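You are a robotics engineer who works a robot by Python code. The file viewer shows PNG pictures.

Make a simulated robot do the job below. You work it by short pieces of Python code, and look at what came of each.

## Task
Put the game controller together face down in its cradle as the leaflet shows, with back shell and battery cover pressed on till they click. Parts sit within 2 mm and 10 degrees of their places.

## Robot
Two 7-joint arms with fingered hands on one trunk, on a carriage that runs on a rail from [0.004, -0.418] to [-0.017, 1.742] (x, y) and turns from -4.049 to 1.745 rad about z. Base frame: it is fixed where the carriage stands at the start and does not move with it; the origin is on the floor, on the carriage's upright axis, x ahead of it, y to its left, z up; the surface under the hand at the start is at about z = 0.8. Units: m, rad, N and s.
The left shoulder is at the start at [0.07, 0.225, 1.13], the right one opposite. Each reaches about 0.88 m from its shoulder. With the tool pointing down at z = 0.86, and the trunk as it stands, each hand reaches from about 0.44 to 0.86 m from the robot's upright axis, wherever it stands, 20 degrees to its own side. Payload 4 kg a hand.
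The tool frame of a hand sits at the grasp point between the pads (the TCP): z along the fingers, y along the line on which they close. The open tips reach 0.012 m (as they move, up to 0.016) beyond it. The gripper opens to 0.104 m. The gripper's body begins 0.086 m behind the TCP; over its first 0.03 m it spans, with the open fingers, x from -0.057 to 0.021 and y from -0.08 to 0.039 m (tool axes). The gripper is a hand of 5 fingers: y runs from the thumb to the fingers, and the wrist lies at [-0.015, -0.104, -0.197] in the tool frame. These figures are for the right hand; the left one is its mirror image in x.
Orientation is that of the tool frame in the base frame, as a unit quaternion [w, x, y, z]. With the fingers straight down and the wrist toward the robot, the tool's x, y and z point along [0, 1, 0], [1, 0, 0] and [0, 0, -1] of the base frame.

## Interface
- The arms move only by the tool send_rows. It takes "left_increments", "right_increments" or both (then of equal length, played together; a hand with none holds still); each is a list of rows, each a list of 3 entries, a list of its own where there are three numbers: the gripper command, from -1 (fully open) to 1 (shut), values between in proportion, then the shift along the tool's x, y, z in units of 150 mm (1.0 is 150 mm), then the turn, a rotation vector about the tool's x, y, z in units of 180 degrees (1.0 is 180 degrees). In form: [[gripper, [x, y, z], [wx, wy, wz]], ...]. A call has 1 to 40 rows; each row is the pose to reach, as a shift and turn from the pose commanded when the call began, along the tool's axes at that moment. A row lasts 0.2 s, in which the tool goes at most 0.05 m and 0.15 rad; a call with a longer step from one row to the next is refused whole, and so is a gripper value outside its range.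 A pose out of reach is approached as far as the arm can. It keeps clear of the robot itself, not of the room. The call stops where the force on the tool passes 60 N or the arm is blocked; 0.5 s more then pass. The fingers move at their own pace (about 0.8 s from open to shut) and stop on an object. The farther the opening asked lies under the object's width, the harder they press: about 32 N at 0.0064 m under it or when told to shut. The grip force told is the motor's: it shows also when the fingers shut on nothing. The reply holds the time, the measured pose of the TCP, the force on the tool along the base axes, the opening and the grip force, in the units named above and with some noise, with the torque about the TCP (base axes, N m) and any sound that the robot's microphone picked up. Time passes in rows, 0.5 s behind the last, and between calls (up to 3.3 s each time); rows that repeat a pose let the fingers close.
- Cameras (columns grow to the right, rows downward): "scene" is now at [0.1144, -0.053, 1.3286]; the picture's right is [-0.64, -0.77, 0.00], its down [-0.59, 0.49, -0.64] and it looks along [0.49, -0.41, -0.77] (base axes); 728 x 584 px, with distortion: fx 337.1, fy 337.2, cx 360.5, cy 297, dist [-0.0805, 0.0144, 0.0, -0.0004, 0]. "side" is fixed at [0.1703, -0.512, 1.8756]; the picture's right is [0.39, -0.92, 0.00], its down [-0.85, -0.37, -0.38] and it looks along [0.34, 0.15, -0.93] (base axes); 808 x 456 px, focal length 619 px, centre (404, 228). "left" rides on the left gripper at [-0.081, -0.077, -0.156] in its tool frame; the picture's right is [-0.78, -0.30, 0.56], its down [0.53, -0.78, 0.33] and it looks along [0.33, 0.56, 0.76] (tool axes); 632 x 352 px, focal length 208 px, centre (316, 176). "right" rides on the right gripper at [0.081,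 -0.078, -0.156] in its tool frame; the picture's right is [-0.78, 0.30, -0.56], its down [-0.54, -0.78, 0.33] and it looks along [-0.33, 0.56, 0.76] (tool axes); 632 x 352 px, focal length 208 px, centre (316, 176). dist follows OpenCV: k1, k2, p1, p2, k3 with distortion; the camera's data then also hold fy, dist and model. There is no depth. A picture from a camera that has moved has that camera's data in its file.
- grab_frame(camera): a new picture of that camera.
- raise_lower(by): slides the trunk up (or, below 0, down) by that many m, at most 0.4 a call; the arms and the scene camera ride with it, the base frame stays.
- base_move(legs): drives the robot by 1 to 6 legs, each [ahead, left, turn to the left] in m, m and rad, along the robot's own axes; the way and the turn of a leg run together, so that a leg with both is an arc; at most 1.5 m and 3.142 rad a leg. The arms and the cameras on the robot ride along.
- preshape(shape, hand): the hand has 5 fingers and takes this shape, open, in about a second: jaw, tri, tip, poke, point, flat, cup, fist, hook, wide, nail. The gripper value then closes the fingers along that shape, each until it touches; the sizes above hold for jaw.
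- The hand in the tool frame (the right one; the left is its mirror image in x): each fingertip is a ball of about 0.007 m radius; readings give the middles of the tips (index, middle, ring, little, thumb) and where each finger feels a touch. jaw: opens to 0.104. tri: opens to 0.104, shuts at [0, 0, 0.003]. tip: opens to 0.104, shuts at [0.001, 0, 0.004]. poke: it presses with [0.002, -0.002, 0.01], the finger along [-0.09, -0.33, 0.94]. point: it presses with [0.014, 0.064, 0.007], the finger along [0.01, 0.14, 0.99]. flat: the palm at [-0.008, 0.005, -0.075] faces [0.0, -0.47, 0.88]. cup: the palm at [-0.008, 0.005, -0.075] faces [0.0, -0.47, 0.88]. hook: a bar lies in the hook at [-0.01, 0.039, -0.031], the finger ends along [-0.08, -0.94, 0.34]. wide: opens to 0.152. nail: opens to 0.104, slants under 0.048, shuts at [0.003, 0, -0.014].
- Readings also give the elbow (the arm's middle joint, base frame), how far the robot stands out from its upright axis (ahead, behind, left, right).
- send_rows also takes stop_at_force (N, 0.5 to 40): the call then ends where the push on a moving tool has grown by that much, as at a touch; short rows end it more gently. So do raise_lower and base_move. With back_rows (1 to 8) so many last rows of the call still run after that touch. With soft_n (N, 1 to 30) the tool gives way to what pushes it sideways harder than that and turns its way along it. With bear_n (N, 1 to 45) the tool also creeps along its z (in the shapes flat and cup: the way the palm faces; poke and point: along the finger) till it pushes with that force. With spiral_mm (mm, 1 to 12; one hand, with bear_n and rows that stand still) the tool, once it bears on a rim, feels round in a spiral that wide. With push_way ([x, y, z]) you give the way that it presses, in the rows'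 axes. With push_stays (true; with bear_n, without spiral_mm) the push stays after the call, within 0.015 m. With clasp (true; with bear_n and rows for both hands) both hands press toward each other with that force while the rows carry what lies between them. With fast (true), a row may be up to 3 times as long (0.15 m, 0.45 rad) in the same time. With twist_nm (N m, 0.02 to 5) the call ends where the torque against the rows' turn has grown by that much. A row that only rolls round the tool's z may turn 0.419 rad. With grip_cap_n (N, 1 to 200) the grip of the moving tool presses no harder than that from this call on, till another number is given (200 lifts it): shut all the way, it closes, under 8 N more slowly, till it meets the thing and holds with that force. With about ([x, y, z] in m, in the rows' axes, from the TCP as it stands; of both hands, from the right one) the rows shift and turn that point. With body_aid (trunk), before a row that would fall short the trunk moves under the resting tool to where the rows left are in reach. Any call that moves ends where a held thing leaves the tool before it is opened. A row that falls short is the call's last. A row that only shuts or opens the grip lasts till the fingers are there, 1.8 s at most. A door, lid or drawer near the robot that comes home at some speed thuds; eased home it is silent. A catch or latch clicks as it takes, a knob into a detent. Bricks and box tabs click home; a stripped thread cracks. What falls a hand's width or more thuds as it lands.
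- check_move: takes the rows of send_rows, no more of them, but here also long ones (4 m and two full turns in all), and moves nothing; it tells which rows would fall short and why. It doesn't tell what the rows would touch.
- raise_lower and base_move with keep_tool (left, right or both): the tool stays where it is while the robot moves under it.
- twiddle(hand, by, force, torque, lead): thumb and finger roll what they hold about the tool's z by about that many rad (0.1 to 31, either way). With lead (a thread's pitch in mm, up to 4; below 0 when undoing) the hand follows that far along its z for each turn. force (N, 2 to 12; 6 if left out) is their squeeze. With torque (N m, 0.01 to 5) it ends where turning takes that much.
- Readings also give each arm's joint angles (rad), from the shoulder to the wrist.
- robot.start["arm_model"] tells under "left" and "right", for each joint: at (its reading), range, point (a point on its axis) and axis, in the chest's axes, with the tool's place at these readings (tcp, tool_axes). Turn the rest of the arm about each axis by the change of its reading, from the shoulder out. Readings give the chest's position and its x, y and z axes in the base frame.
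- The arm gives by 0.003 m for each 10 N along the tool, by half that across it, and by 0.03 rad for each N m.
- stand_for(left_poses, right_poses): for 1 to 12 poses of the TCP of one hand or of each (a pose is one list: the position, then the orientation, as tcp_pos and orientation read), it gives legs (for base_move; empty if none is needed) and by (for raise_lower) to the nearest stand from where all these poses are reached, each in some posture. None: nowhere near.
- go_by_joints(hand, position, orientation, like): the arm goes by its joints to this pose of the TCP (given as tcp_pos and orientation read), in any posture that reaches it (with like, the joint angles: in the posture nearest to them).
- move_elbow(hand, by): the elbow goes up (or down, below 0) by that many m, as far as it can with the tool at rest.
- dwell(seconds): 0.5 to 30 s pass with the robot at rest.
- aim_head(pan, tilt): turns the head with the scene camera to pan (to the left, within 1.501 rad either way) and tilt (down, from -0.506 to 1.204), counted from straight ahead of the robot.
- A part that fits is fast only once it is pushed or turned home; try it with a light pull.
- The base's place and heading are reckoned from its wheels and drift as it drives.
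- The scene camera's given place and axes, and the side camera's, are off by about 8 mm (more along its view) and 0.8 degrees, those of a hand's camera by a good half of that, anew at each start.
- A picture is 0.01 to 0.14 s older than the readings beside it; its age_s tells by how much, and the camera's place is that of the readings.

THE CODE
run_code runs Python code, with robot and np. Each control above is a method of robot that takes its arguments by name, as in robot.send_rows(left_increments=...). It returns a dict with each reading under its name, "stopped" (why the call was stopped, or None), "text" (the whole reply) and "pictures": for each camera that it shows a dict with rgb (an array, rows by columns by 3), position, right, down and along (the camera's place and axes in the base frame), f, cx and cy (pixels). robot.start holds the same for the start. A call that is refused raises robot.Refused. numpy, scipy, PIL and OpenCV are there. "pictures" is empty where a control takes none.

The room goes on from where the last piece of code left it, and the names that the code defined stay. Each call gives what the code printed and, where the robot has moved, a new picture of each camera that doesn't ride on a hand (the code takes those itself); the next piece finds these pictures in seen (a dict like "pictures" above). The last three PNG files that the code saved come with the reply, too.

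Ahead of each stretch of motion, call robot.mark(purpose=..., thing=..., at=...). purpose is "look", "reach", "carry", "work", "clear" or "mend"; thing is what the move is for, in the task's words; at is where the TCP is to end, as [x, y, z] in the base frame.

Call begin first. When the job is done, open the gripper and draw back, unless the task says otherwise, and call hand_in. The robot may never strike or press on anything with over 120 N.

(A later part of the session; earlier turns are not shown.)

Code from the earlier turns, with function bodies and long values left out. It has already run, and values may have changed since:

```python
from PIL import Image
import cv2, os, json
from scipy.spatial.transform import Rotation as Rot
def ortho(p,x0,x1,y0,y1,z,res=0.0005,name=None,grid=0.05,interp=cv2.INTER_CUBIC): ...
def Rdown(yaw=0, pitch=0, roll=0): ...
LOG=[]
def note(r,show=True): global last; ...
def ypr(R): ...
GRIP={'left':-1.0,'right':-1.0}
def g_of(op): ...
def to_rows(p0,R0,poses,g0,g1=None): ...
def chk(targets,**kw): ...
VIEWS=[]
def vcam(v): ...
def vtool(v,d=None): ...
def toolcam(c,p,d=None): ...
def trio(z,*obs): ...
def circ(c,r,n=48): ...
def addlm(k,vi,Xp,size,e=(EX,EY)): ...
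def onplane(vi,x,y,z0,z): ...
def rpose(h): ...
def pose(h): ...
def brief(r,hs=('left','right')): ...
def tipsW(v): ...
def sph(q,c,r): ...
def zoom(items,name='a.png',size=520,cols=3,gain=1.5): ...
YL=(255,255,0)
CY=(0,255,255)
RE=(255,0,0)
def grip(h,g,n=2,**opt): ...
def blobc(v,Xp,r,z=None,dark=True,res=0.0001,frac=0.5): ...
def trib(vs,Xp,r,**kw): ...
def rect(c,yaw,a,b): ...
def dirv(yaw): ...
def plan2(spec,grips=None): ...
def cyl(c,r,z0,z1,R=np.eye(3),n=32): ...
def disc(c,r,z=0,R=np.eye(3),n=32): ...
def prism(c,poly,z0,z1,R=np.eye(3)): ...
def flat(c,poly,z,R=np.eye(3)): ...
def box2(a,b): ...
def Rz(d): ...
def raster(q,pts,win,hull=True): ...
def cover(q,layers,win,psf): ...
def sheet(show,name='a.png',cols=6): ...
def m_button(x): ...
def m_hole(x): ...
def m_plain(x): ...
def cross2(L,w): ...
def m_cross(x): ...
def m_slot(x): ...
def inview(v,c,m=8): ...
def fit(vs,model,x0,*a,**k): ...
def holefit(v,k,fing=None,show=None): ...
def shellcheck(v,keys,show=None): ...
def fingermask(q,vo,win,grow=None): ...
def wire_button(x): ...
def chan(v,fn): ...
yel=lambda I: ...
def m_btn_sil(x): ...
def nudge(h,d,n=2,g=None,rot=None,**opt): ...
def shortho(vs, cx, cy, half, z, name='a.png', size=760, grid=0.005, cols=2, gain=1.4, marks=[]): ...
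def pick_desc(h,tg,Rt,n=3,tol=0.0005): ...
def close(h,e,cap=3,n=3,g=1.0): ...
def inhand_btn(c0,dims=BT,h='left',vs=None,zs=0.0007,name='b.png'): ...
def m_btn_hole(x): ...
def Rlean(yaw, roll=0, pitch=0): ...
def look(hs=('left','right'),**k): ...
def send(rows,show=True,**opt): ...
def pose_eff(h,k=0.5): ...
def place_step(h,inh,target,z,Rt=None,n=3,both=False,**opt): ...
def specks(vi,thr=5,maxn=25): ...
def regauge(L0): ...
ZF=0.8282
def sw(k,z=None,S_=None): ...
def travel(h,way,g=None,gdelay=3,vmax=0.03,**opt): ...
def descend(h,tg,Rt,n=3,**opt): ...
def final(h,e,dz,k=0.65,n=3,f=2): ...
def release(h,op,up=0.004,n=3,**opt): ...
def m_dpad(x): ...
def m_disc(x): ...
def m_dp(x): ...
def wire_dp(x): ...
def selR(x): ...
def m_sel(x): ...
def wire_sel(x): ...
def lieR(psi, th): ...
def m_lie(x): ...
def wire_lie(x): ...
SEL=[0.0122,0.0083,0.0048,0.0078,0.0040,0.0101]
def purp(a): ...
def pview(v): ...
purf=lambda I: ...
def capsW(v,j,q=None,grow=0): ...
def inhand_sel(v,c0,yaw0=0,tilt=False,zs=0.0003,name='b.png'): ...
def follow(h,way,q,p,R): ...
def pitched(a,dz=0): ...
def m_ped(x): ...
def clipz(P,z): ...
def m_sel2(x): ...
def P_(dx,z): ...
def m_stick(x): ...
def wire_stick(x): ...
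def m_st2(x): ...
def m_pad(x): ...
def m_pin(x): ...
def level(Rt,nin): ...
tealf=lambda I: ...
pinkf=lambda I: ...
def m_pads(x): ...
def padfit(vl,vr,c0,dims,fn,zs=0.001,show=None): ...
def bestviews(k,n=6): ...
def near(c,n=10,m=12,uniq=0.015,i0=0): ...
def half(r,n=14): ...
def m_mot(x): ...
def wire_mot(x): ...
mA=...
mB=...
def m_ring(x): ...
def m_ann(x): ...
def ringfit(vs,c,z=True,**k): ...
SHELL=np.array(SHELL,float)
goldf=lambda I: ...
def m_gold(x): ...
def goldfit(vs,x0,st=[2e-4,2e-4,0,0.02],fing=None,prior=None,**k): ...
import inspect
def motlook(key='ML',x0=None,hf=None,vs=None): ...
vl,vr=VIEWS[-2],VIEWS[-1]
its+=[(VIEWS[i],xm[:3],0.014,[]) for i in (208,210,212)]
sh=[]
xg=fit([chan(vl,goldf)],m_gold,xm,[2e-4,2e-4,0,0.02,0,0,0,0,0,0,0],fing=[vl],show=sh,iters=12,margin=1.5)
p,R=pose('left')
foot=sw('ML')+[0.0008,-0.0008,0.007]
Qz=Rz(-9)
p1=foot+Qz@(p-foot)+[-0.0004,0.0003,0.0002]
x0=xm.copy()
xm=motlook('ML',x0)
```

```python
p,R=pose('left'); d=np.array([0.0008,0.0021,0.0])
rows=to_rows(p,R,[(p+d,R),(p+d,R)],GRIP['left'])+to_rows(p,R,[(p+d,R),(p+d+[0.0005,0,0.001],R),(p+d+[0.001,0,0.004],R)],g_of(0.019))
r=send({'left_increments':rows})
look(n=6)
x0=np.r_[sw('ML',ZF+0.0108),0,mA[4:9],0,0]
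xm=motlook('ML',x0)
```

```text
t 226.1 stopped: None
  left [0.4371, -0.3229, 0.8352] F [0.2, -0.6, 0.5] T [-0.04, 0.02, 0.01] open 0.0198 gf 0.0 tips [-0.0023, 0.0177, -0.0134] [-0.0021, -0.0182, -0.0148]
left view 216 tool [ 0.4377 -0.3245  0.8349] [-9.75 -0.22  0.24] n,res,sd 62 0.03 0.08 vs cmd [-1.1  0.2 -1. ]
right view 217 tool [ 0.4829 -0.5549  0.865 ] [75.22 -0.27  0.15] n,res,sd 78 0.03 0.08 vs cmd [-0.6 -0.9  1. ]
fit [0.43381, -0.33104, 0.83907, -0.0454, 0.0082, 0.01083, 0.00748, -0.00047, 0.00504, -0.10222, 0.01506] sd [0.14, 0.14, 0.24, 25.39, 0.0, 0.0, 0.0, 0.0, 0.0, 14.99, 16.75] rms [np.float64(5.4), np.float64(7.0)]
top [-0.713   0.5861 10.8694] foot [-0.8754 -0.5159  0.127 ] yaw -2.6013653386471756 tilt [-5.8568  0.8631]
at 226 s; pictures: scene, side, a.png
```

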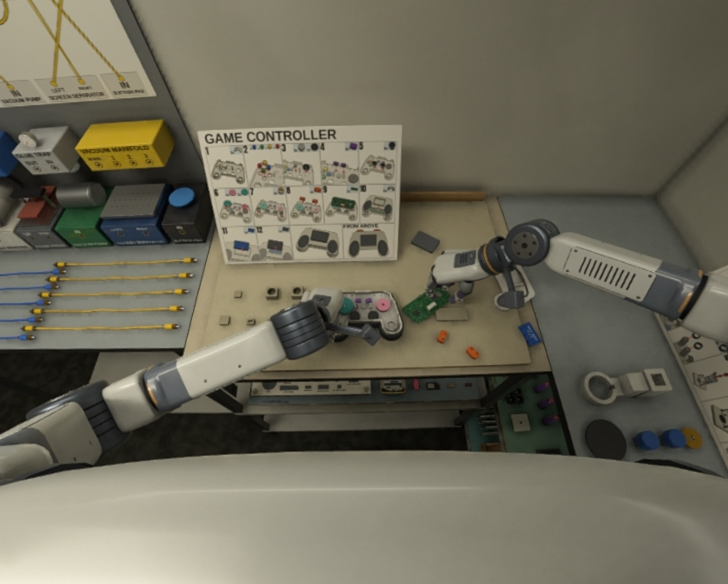

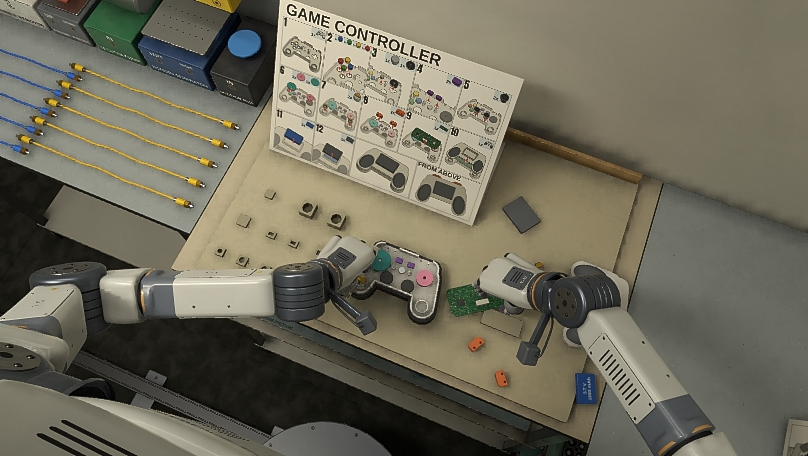

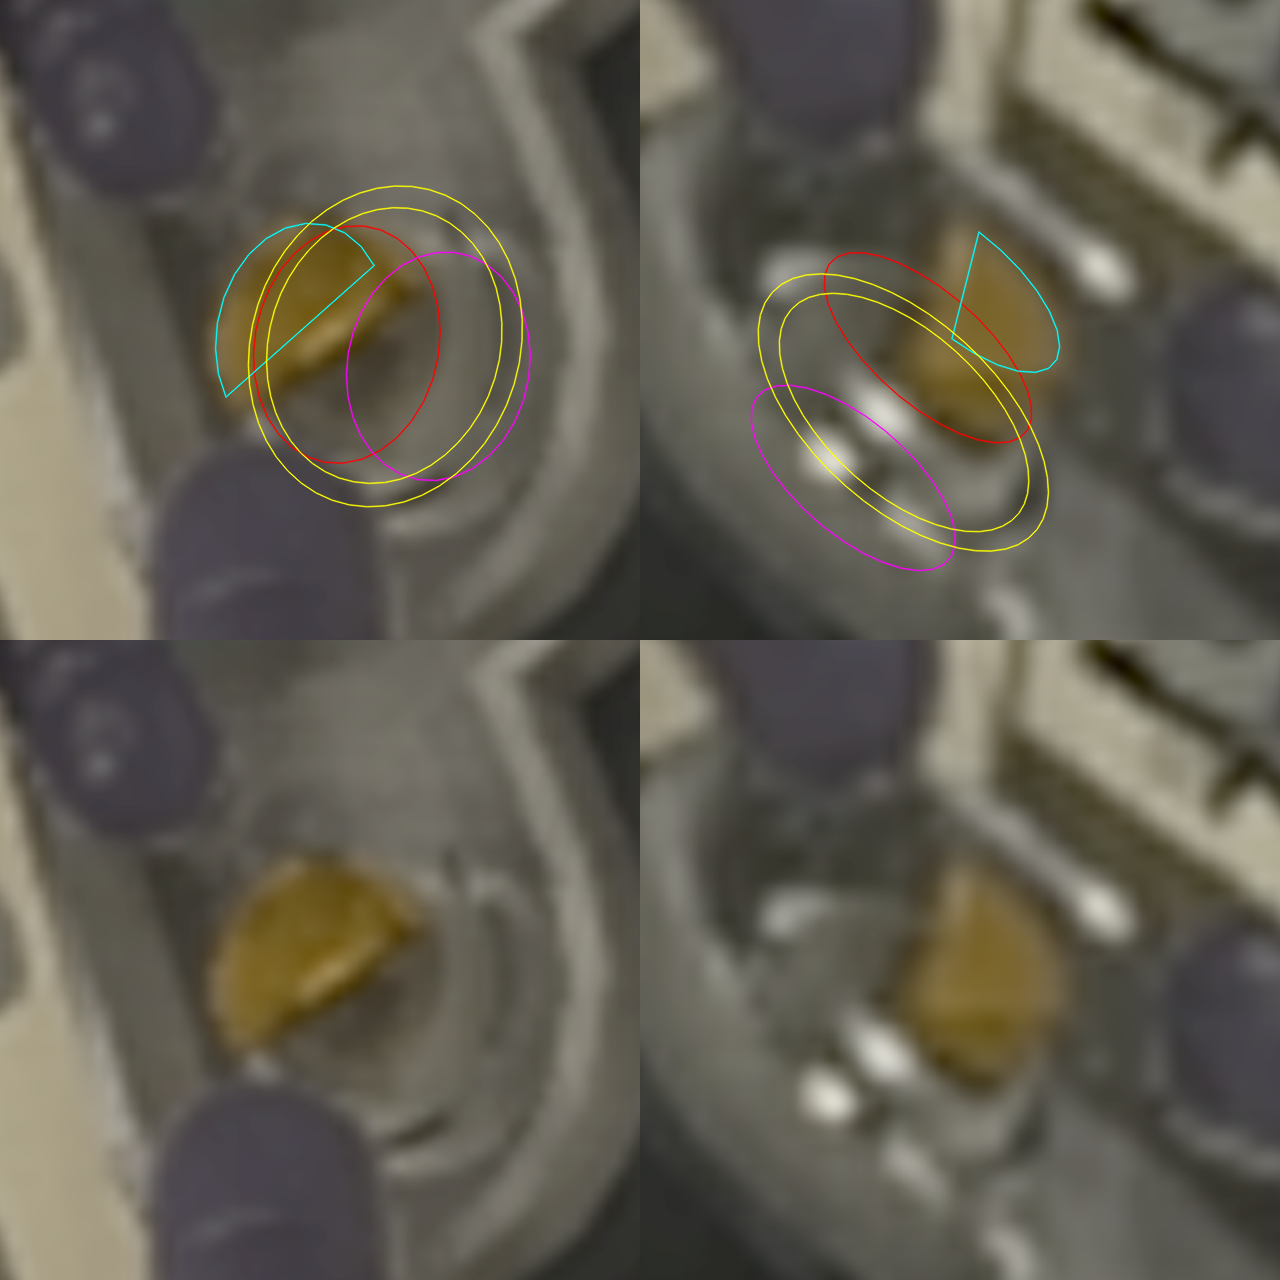

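```python
vl,vr=VIEWS[-2],VIEWS[-1]
sh=[]
xg=goldfit([vl,vr],np.r_[xm[:2],ZF+0.0108,xm[3:9]],show=sh,iters=12,margin=1.5); print((xg[:3]-sw('ML'))*1000,np.degrees(xg[3]))
print(SEL)
print(mB)
cB=np.array([0.5878,-0.6102,0.8208]); print(near(cB,8))
cE=sw('E2',ZF+0.008); ne=near(cE,8,i0=185); print(ne)
shortho([VIEWS[i] for i in ne[:6]],0.012,0.0,0.028,ZF+0.009,'a.png',size=520,cols=3)
Image.fromarray(np.hstack(sh)).save('b.png')
```

```text
fit [0.43336, -0.33101, 0.839, -0.1117, 0.0082, 0.01083, 0.00748, -0.00047, 0.00504] sd [0.03, 0.03, 0.0, 6.31, 0.0, 0.0, 0.0, 0.0, 0.0] rms [np.float64(10.5), np.float64(10.9)]
[-1.1674  0.6116 10.8   ] -6.400103269987893
[0.0122, 0.0083, 0.0048, 0.0078, 0.004, 0.0101]
[ 0.5878 -0.6102  0.8207  0.6704  0.0082  0.0108  0.0075 -0.0005  0.005 ]
[195, 113, 52, 99, 16, 9, 30, 31]
[188, 189, 195, 212, 214, 196]
at 226 s; pictures: a.png, b.png
```

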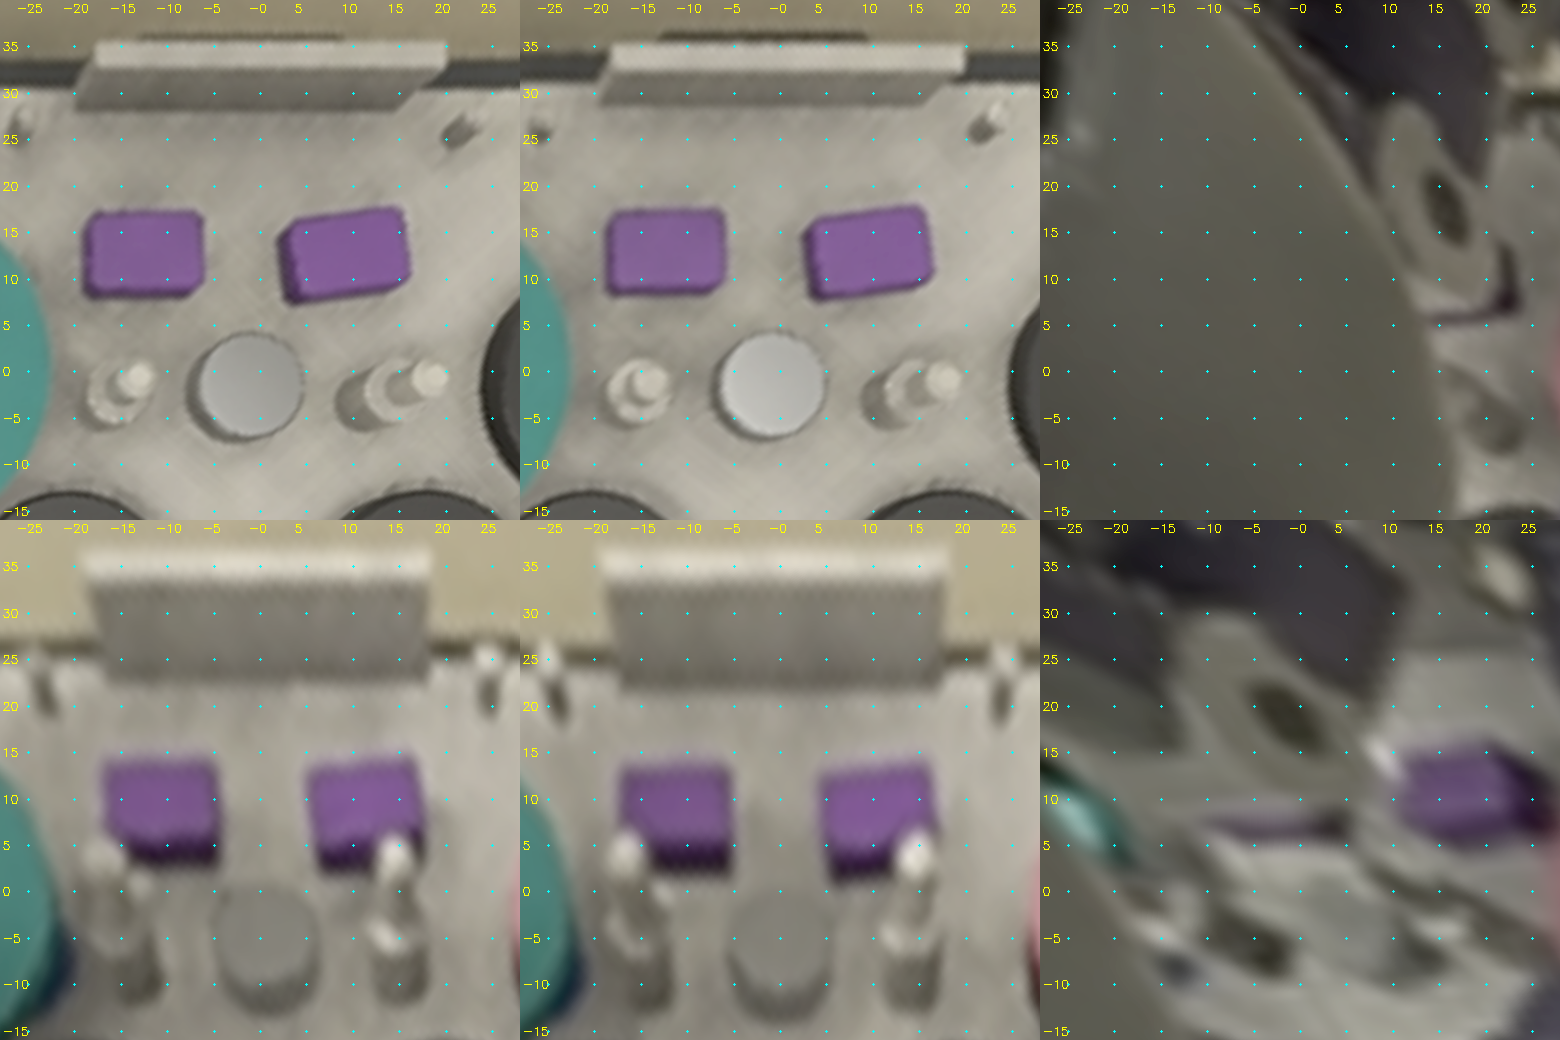

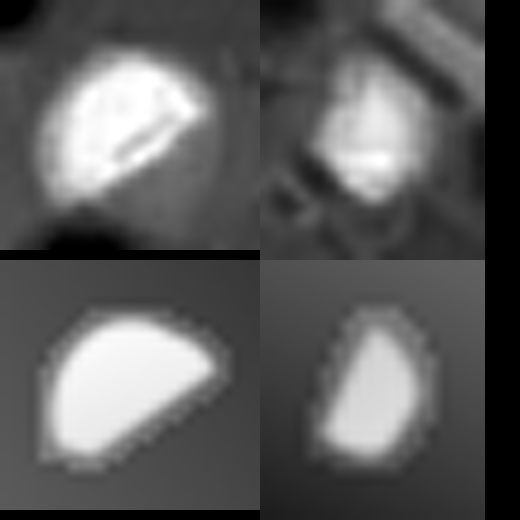

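```python
for key,y0 in (('E2',7),('E1',0)):
  for ids in ([188],[189],[188,189]):
    x0=np.r_[sw(key,ZF+0.0048),np.radians(-89.5+y0),SEL,0,0]
    sh=[]
    mdl=lambda x:m_sel(x)[1:]
    x=fit([VIEWS[i] for i in ids],mdl,x0,[2e-4,2e-4,0,0.02,2e-4,2e-4,2e-4,0,0,0,0,0],show=sh,iters=14,margin=2.5,verbose=False)
    print(key,ids,np.degrees(x[3])+90,(x[:3]-sw(key))*1000,x[4:7]*1000)
# far wall direction & posts in the same views
for i in (188,189):
    q=vcam(VIEWS[i]); c=sw((0.033,0),0.839); res=0.0001
    im=ortho(q,c[0]-0.008,c[0]+0.008,c[1]-0.016,c[1]+0.016,0.839,res,None,None).astype(float).mean(2)
    g=cv2.GaussianBlur(im,(0,0),2); d=np.diff(g,axis=0)
    rr=[np.argmin(d[:,j]) for j in range(10,310)]
    a=np.polyfit(np.arange(10,310),rr,1); print(i,'wall edge yaw',-np.degrees(np.arctan(a[0])),np.std(rr-np.polyval(a,np.arange(10,310))))
print(SHELL)
```

```text
E2 [188] 8.377225055221459 [ 0.4042 -0.611   4.8   ] [12.3382  8.5644  5.3163]
E2 [189] 8.323919839143485 [ 0.3146 -0.5488  4.8   ] [12.4109  8.5143  5.2484]
E2 [188, 189] 8.407772475208517 [ 0.3556 -0.5801  4.8   ] [12.3754  8.5314  5.2669]
E1 [188] 0.8479509594625796 [0.514  0.0264 4.8   ] [12.2781  8.5125  5.9434]
E1 [189] 0.9589124040849839 [0.5068 0.0332 4.8   ] [12.2834  8.3989  6.6155]
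E1 [188, 189] 0.7800695720807767 [0.4967 0.0314 4.8   ] [12.3108  8.4649  6.0267]
188 wall edge yaw 0.5074165278434137 0.44637251651619625
189 wall edge yaw 0.45935462487305134 0.47371012130474605
[ 0.484  -0.3882  0.49  ]
at 226 s; pictures: none, as the robot has not moved
```

```python
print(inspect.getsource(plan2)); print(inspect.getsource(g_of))
inhB=np.array([0.0022,-0.0013,-0.0165]); RB=Rdown(38.4); tgB=np.r_[mB[:2],0.8037]-RB@np.r_[inhB[:2],0]
wl=[(np.array([0.441,-0.320,0.862]),Rdown(-16)),(np.array([0.483,-0.280,0.872]),Rdown(-72))]
wr=[(tgB+[0,0,0.05],RB),(tgB+[0,0,0.024],RB)]
chk({'left':wl,'right':wr})
for e in LOG[-30:]: print(round(e['time_s'],1),e['left_shape'],e['left_opening'],e['left_gripper_force'],e['left_fingertips'][0],e['left_fingertips'][4],e['left_tcp_pos'][2],e['left_touch'])
```

```text
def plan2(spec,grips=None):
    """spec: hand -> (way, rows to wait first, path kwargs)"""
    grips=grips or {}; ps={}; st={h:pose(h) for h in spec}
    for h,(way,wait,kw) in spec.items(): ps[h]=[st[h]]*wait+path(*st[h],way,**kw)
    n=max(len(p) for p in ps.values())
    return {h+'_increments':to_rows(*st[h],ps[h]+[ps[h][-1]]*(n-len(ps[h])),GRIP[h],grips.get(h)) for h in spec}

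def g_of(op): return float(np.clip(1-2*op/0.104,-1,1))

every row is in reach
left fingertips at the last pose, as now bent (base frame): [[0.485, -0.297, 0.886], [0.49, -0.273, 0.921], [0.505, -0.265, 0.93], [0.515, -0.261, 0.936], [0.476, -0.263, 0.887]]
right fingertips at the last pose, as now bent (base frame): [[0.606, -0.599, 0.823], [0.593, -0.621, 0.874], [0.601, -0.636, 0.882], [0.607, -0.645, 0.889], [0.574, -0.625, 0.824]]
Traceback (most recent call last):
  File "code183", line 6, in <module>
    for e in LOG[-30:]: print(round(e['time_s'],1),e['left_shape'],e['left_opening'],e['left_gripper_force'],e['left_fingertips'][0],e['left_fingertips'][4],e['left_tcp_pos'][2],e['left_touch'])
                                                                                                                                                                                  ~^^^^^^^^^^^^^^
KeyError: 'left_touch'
at 226 s; pictures: scene, side
```

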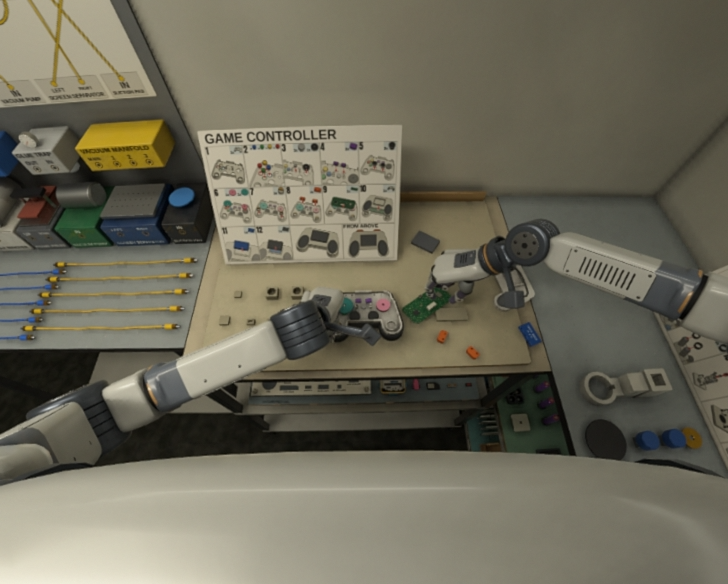

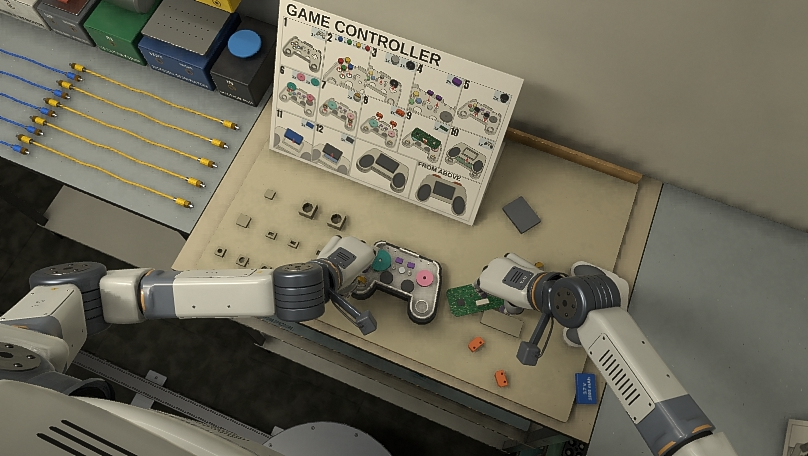

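```python
for e in LOG[-14:]: print(round(e['time_s'],1),e['left_shape'],e['left_opening'],e['left_gripper_force'],e['left_fingertips'][0],e['left_fingertips'][4],e['left_tcp_pos'][2],e.get('left_touch'))
robot.mark(purpose='reach',thing='motor',at=[float(a) for a in tgB])
note(robot.preshape(shape='nail',hand='right'),False); GRIP['right']=-1
r=send(plan2({'left':(wl,0,{}),'right':(wr,0,{'vmax':0.025})},{'right':g_of(0.024)}))
look(n=6)
vr=VIEWS[-1]; sh=[]
xB=fit([vr,VIEWS[195],VIEWS[213]],m_mot,mB,[2e-4,2e-4,0,0.02,0,0,0,0,0],fing=[vr],show=sh,iters=12,margin=2); print((xB[:3]-mB[:3])*1000,np.degrees(xB[3]))
xg=goldfit([vr],xB,fing=[vr],show=sh,iters=12,margin=1.5); print((xg[:3]-mB[:3])*1000,np.degrees(xg[3]))
Image.fromarray(np.hstack(sh)).save('b.png')
zoom([(vr,xB[:3],0.035,wire_mot(xB)),(vr,xB[:3],0.09,[])],'a.png',size=700,cols=2)
```

```text
203.9 nail 0.025 5.4 [-0.0027, 0.02, -0.0135] [-0.0017, -0.0204, -0.0151] 0.8327 [[0.0013, 0.0144, -0.0088], None, None, None, [0.0022, -0.0152, -0.0074]]
204.7 nail 0.025 5.1 [-0.0027, 0.02, -0.0135] [-0.0017, -0.0204, -0.0151] 0.8312 [[0.0011, 0.0144, -0.0087], None, None, None, [0.002, -0.0154, -0.0078]]
206.0 nail 0.0235 5.4 [-0.0024, 0.019, -0.013] [-0.0017, -0.0204, -0.0151] 0.8279 [[-0.0004, 0.0146, -0.008], None, None, None, [-0.003, -0.0155, -0.0073]]
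207.6 nail 0.0308 0.1 [-0.0019, 0.0231, -0.0135] [-0.0031, -0.0237, -0.0149] 0.8372 None
211.9 nail 0.0265 0.0 [-0.002, 0.0202, -0.0142] [-0.0021, -0.0211, -0.0152] 0.8267 None
213.1 nail 0.0265 0.1 [-0.002, 0.0202, -0.0142] [-0.0021, -0.0211, -0.0152] 0.8053 None
214.9 nail 0.0126 4.3 [-0.0025, 0.0125, -0.0122] [-0.0025, -0.0143, -0.0151] 0.8039 [[-0.003, 0.0077, -0.0133], None, None, None, [-0.0044, -0.0089, -0.0152]]
215.9 nail 0.0126 3.9 [-0.0025, 0.0125, -0.0122] [-0.0025, -0.0143, -0.0151] 0.8278 [[-0.0032, 0.0076, -0.0127], None, None, None, [-0.0029, -0.01, -0.0151]]
220.0 nail 0.0126 3.8 [-0.0025, 0.0125, -0.0122] [-0.0025, -0.0143, -0.0151] 0.8367 [[-0.0028, 0.008, -0.0138], None, None, None, [-0.0024, -0.0101, -0.015]]
221.5 nail 0.0125 4.3 [-0.0048, 0.0133, -0.0143] [-0.0017, -0.0152, -0.0151] 0.8327 [[-0.0031, 0.0076, -0.007], None, None, None, [-0.0036, -0.0122, -0.0087]]
222.4 nail 0.0114 4.3 [-0.0036, 0.0119, -0.0139] [-0.0033, -0.0145, -0.0145] 0.831 [[-0.0045, 0.0072, -0.0082], None, None, None, [-0.0034, -0.0119, -0.0076]]
223.2 nail 0.0113 3.6 [-0.0036, 0.0119, -0.0139] [-0.0033, -0.0145, -0.0145] 0.8319 [[-0.0042, 0.0084, -0.0075], None, None, None, [-0.0035, -0.01, -0.008]]
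224.1 nail 0.0107 2.7 [-0.0028, 0.0109, -0.0141] [-0.0033, -0.0145, -0.0145] 0.8323 [[-0.0046, 0.0083, -0.0072], None, None, None, [-0.006, -0.01, -0.0082]]
226.1 nail 0.0198 0.0 [-0.0023, 0.0177, -0.0134] [-0.0021, -0.0182, -0.0148] 0.8352 None
t 229.9 stopped: None
  left [0.4827, -0.2803, 0.8719] F [-0.4, 0.2, -0.3] T [0.01, 0.04, -0.02] open 0.0194 gf 0.2 tips [-0.0023, 0.0177, -0.0134] [-0.002, -0.0172, -0.0147]
  right [0.5899, -0.6126, 0.8261] F [-0.5, -0.7, -1.1] T [0.0, 0.01, 0.0] open 0.0238 gf 0.0 tips [0.003, 0.0188, -0.0143] [0.0014, -0.0204, -0.0147]
left view 218 tool [ 0.4828 -0.2811  0.8717] [-72.33  -0.35   0.01] n,res,sd 36 0.09 0.09 vs cmd [-1.7 -0.6 -1. ]
right view 219 tool [ 0.5906 -0.6109  0.8273] [38.7  -0.01 -0.09] n,res,sd 6 0.58 0.26 vs cmd [-0.3 -0.4  0.1]
fit [0.58835, -0.60978, 0.8207, 0.64406, 0.0082, 0.01083, 0.00748, -0.00047, 0.00504] sd [0.06, 0.04, 0.0, 18.45, 0.0, 0.0, 0.0, 0.0, 0.0] rms [np.float64(5.2), np.float64(2.2), np.float64(5.2)]
[0.5137 0.3974 0.    ] 36.90213548768288
fit [0.58777, -0.60989, 0.8207, 0.67123, 0.0082, 0.01083, 0.00748, -0.00047, 0.00504] sd [0.03, 0.02, 0.0, 5.57, 0.0, 0.0, 0.0, 0.0, 0.0] rms [np.float64(8.5)]
[-0.0719  0.283   0.    ] 38.45841360242236
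at 230 s; pictures: scene, side, b.png, a.png
```

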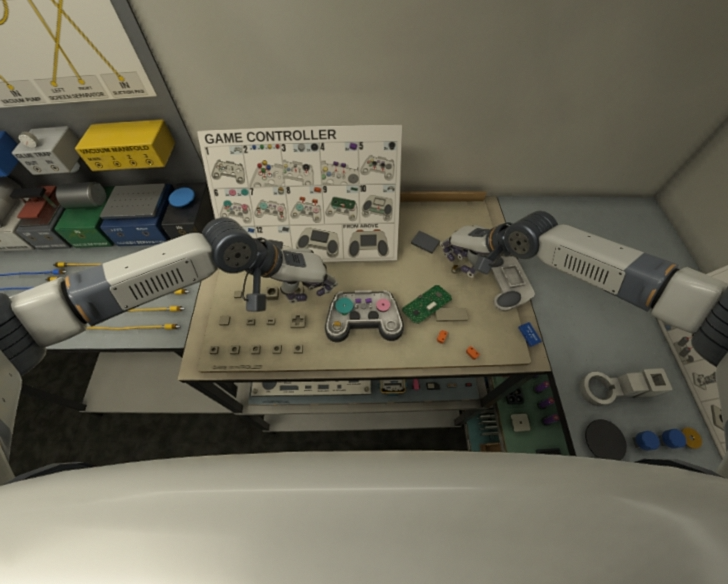

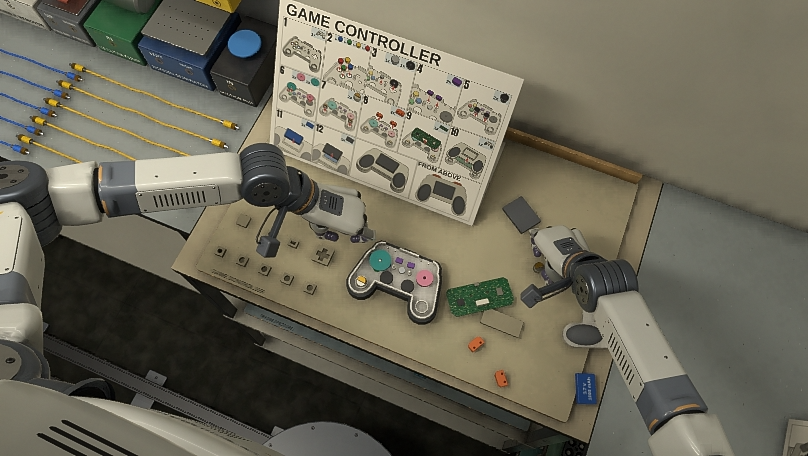

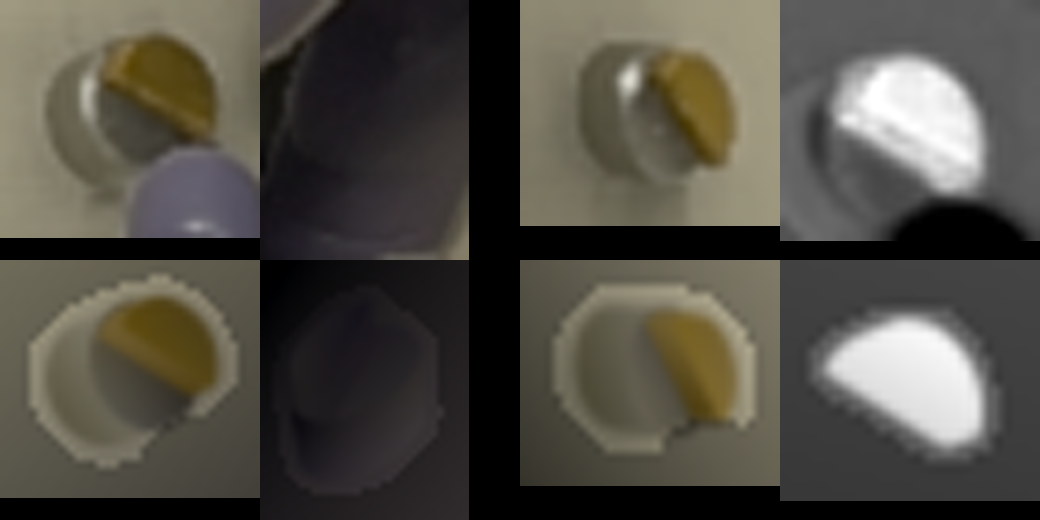

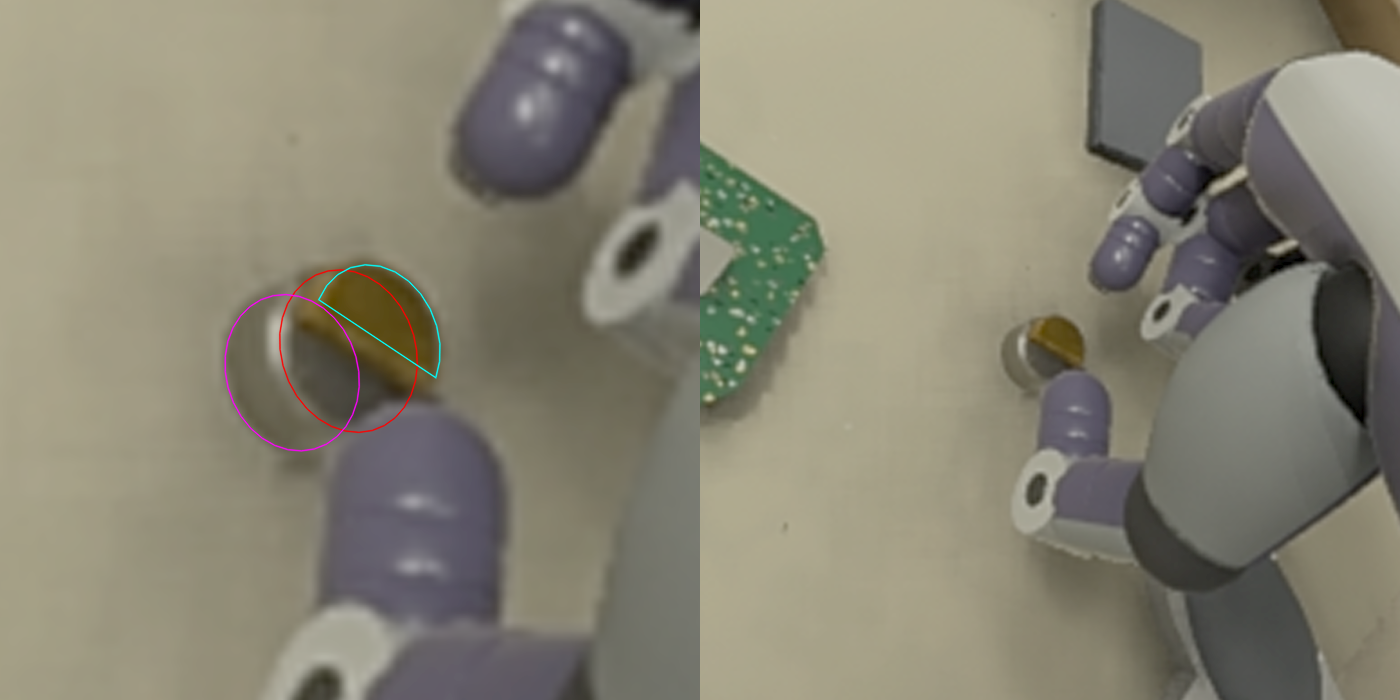

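```python
x1=fit([vr],m_mot,mB,[2e-4,2e-4,0,0.02,0,0,0,0,0],fing=[vr],iters=12,margin=2); print((x1[:3]-mB[:3])*1000,np.degrees(x1[3]))
cB=np.r_[(x1[:2]+xg[:2])/2,0.8207]
inhB=np.array([0.0024,-0.0012,-0.0165]); tgB=np.r_[cB[:2],0.8040]-RB@np.r_[inhB[:2],0]
e=descend('right',tgB,RB,n=3,stop_at_force=3)
vr=VIEWS[-1]; p,R=vtool(vr)
x1=fit([vr],m_mot,np.r_[cB,mB[3:]],[2e-4,2e-4,0,0.02,0,0,0,0,0],fing=[vr],iters=12,margin=2)
xg=goldfit([vr],x1,fing=[vr],iters=12,margin=1.5)
print('in hand',R.T@(x1[:3]-p)*1000,R.T@(xg[:3]-p)*1000,np.degrees([x1[3],xg[3]]))
zoom([(vr,x1[:3],0.03,wire_mot(x1)),(vr,x1[:3],0.03,[])],'a.png',size=700,cols=2)
```

```text
fit [0.58839, -0.60957, 0.8207, 0.69279, 0.0082, 0.01083, 0.00748, -0.00047, 0.00504] sd [0.07, 0.06, 0.0, 30.43, 0.0, 0.0, 0.0, 0.0, 0.0] rms [np.float64(5.1)]
[0.5506 0.6058 0.    ] 39.69392358411019
t 231.2 stopped: None
  right [0.5906, -0.6117, 0.8031] F [-0.6, -0.5, 0.2] T [-0.01, -0.01, 0.0] open 0.0238 gf 0.0 tips [0.003, 0.0188, -0.0143] [0.0014, -0.0204, -0.0147]
right view 220 tool [ 0.5902 -0.6111  0.8049] [38.02  0.19 -0.12] n,res,sd 5 0.92 0.34 vs cmd [-1.  -1.   1.1]
err [ 0.27  0.27 -0.85]
fit [0.58845, -0.60999, 0.8207, 0.7427, 0.0082, 0.01083, 0.00748, -0.00047, 0.00504] sd [0.09, 0.09, 0.0, 30.95, 0.0, 0.0, 0.0, 0.0, 0.0] rms [np.float64(5.9)]
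fit [0.58825, -0.60997, 0.8207, 0.7192, 0.0082, 0.01083, 0.00748, -0.00047, 0.00504] sd [0.04, 0.02, 0.0, 4.82, 0.0, 0.0, 0.0, 0.0, 0.0] rms [np.float64(10.2)]
in hand [  1.9765  -0.7562 -15.8467] [  2.1096  -0.9028 -15.8465] [42.5537 41.207 ]
at 231 s; pictures: scene, side, a.png
```

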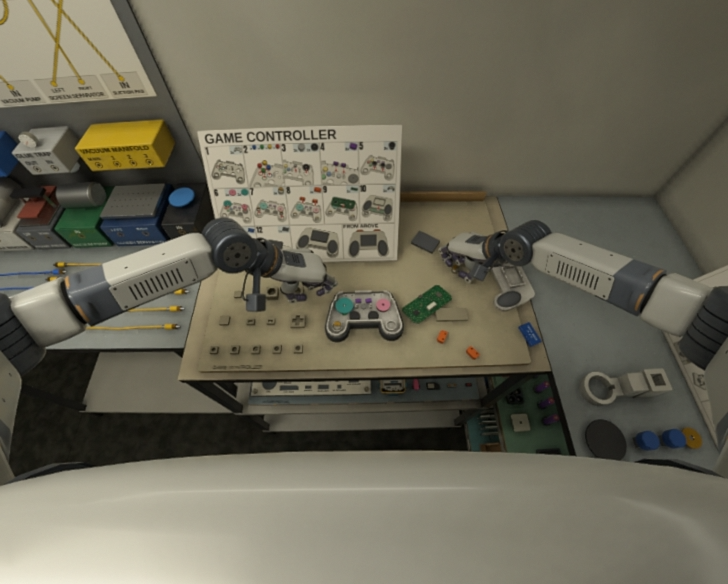

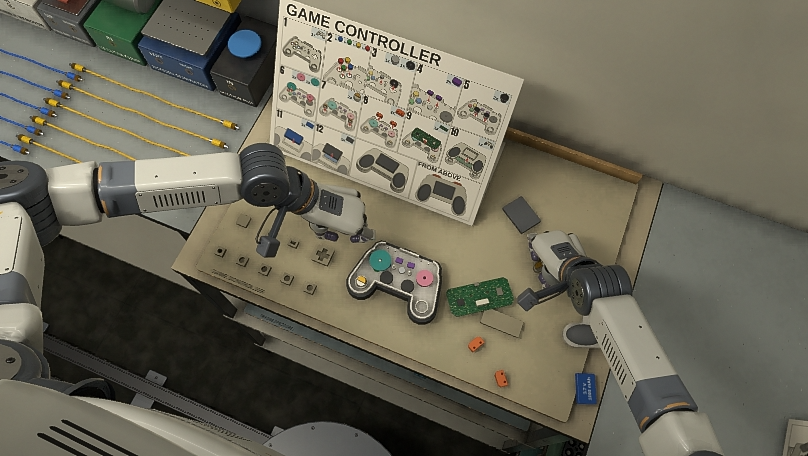

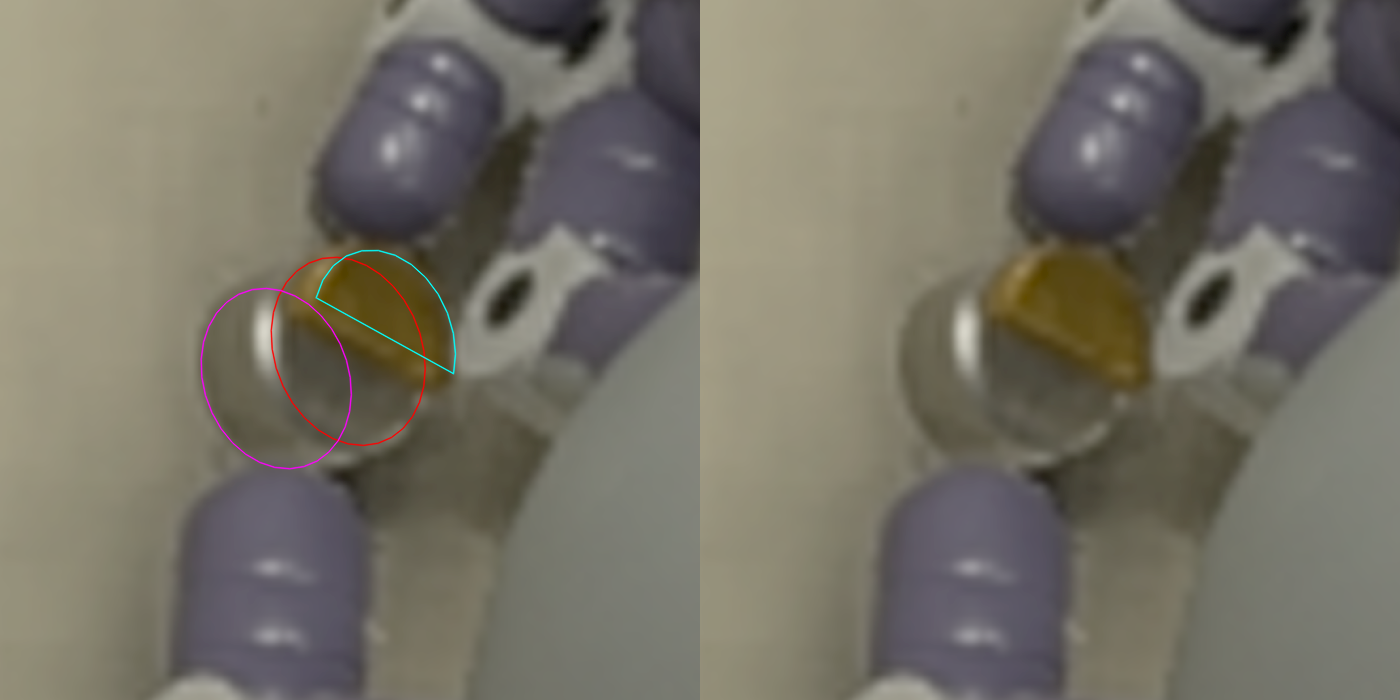

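```python
r=close('right',np.array([0,0,-0.0006]),cap=4,n=3)
robot.mark(purpose='carry',thing='motor',at=[float(a) for a in sw('MR',0.833)])
p,R=pose('right')
r=send({'right_increments':to_rows(p,R,[(p+[0,0,dz],R) for dz in (0.004,0.012,0.022,0.03)],GRIP['right'])})
look(('right',),n=6); vr=VIEWS[-1]; p,R=vtool(vr)
def motin(vs,vh,inh,yw,free_z=False,tilt=False):
    p,R=vtool(vh); x0=np.r_[p+R@inh,np.radians(ypr(R)[0]+yw),mA[4:9],0,0]
    x=fit(vs,m_mot,x0,[2e-4,2e-4,2e-4*free_z,0.02,0,0,0,0,0,0.01*tilt,0.01*tilt],prior=[.003,.003,.001,.3,1,1,1,1,1,.05,.05],fing=[vh],iters=12,margin=1.5,verbose=False)
    xg=goldfit([vh],x[:9],fing=[vh],iters=12,margin=1.5,verbose=False)
    print('in hand',(R.T@(x[:3]-p)*1000).round(2),(R.T@(xg[:3]-p)*1000).round(2),'rel yaw',(np.degrees([x[3],xg[3]])-ypr(R)[0]).round(1),'tilt',np.degrees(x[9:]).round(1))
    return x,xg
x1,xg=motin([vr],vr,np.array([0.0022,-0.001,-0.0164]),2)
zoom([(vr,x1[:3],0.03,wire_mot(x1)),(vr,x1[:3],0.03,[])],'a.png',size=700,cols=2)
```

```text
t 232.7 stopped: None
  right [0.5907, -0.6114, 0.803] F [-0.6, 0.5, 0.7] T [0.03, 0.02, 0.0] open 0.0134 gf 3.7 tips [0.0023, 0.0131, -0.0143] [0.0029, -0.0151, -0.0145]
  > left_mean force: [-0.34, 0.3, -0.08]
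  > right_mean force: [0.2, -0.6, 0.96]
  > right_touch: [[0.0045, 0.0105, -0.0127], -, -, -, [0.0036, -0.0085, -0.0147]]
t 233.8 stopped: None
  right [0.5898, -0.6122, 0.8323] F [-0.3, -0.5, -0.3] T [0.02, -0.01, 0.0] open 0.0133 gf 3.9 tips [0.0034, 0.0129, -0.0131] [0.0029, -0.0151, -0.0145]
  > right_touch: [[0.004, 0.0075, -0.0138], -, -, -, [0.0029, -0.0091, -0.0153]]
right view 221 tool [ 0.5913 -0.6107  0.834 ] [38.03  0.17 -0.13] n,res,sd 8 0.59 0.2 vs cmd [ 0.2 -0.4  0.9]
in hand [  2.75  -1.2  -16.4 ] [  2.82  -1.33 -16.4 ] rel yaw [2.8 3.5] tilt [0. 0.]
at 234 s; pictures: scene, side, a.png
```

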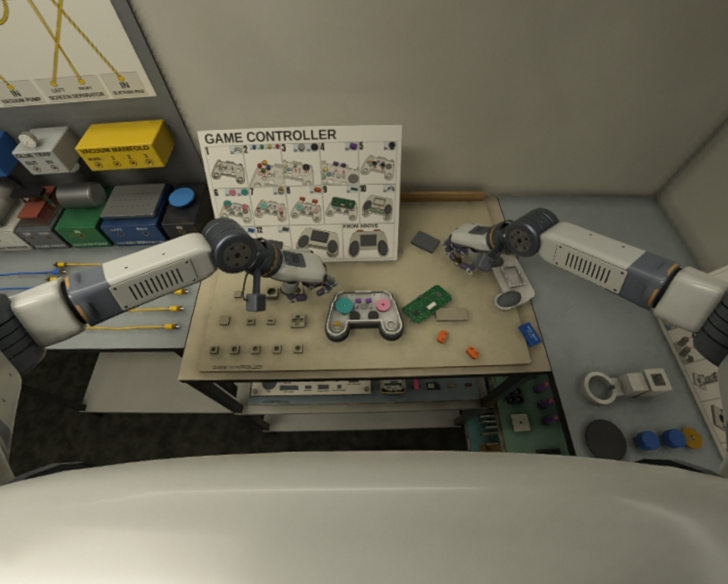

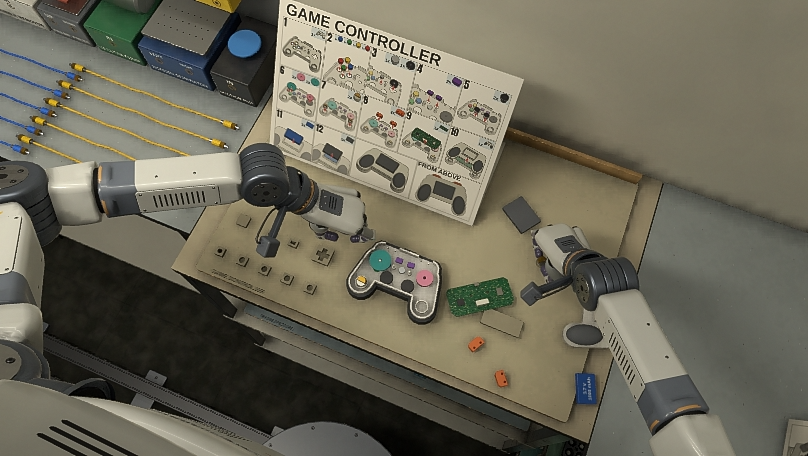

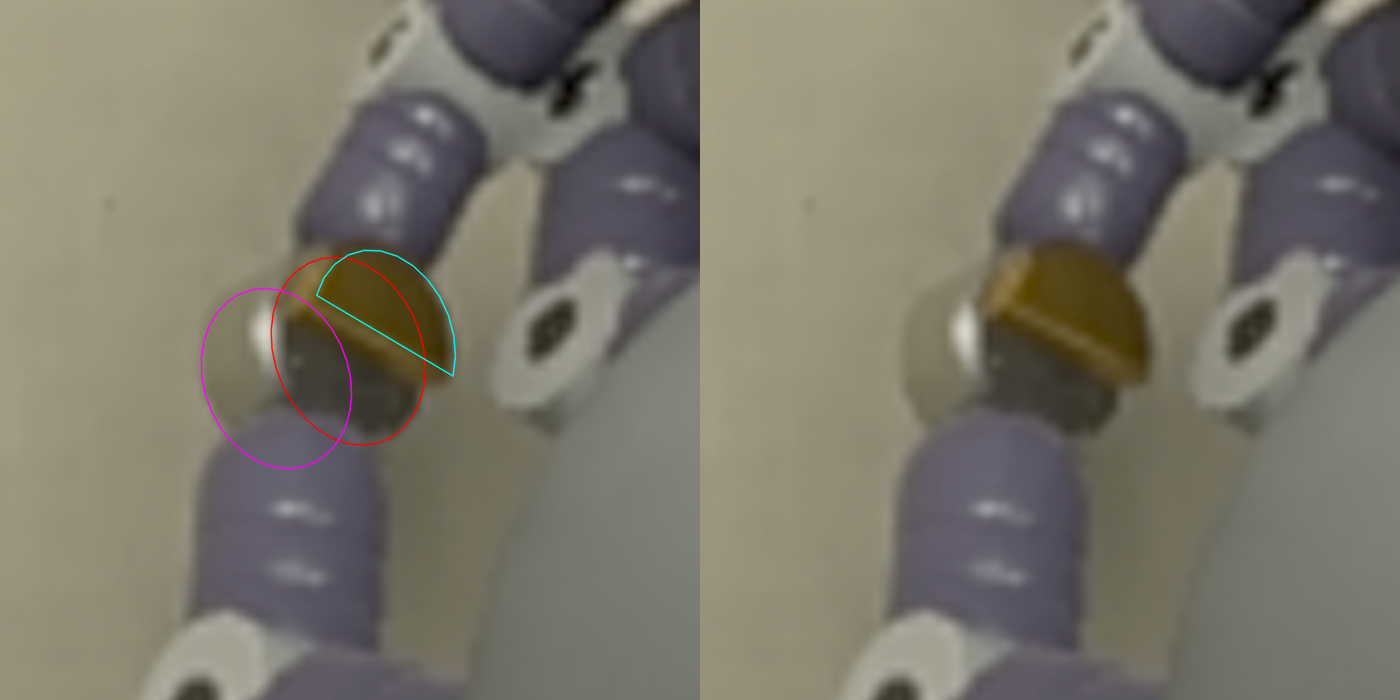

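```python
c=sw('MR',ZF+0.0062); sh=[]
xr=ringfit([VIEWS[i] for i in (214,216,217,218)],c,show=sh); print((xr[:3]-c)*1000,xr[3:])
xr2=ringfit([VIEWS[i] for i in (214,216,217,218)],c,z=False); print((xr2[:3]-c)*1000)
Image.fromarray(np.hstack(sh)).save('b.png')
tR=np.r_[xr2[:2],ZF]
inhB=np.array([0.0028,-0.0013,-0.0163]); RP=Rdown(-2)
tg=tR-RP@inhB; tg[2]=0.8400
p,R=pose('right')
r=travel('right',[(p+[-0.02,0.02,0.018],Rdown(33)),(tg+[0.01,-0.012,0.014],Rdown(1)),(tg,RP)],vmax=0.025)
look(n=6); vl,vr=VIEWS[-2],VIEWS[-1]
x1,xg=motin([vl,vr],vr,inhB,3,free_z=True,tilt=True); print((x1[:3]-tR)*1000,np.degrees(x1[3]))
tM=tR+[0,0,0.0062]; rg=[(circ(tM,0.0114),YL),(circ(tM,0.0098),YL)]
zoom([(vl,tM+[0,0,.012],0.03,wire_mot(x1)+rg),(vr,tM+[0,0,.012],0.03,wire_mot(x1)+rg)],'a.png',size=760,cols=2)
```

```text
fit [0.4349, -0.44521, 0.83461, 0.01139, 0.00954] sd [0.02, 0.02, 0.03, 0.02, 0.02] rms [np.float64(7.3), np.float64(8.2), np.float64(9.0), np.float64(8.2)]
[-0.5997  0.4088  0.2142] [0.0114 0.0095]
fit [0.43502, -0.44527, 0.8344, 0.0114, 0.0094] sd [0.01, 0.02, 0.0, 0.0, 0.0] rms [np.float64(7.4), np.float64(8.2), np.float64(8.8), np.float64(8.0)]
[-0.4824  0.3451  0.    ]
t 236.7 stopped: None
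  right [0.4354, -0.4485, 0.8391] F [0.4, 1.1, -0.4] T [0.03, 0.0, 0.01] open 0.0133 gf 4.1 tips [0.0034, 0.0129, -0.0131] [0.0029, -0.0151, -0.0145]
  > right_touch: [[0.0041, 0.0085, -0.0143], -, -, -, [0.004, -0.0084, -0.0147]]
left view 222 tool [ 0.4827 -0.2808  0.8721] [-72.25  -0.32  -0.02] n,res,sd 32 0.09 0.1 vs cmd [-1.8 -0.4 -0.6]
right view 223 tool [ 0.4362 -0.448   0.8406] [-1.93 -0.08  0.06] n,res,sd 12 0.06 0.12 vs cmd [-0.7 -0.7  1.1]
in hand [  3.69  -0.53 -16.89] [  3.87  -1.4  -16.89] rel yaw [15.8  8.9] tilt [ 3.8 -0.8]
[ 0.7732  1.0021 29.3403] 13.887720717002225
at 237 s; pictures: scene, side, b.png, a.png
```

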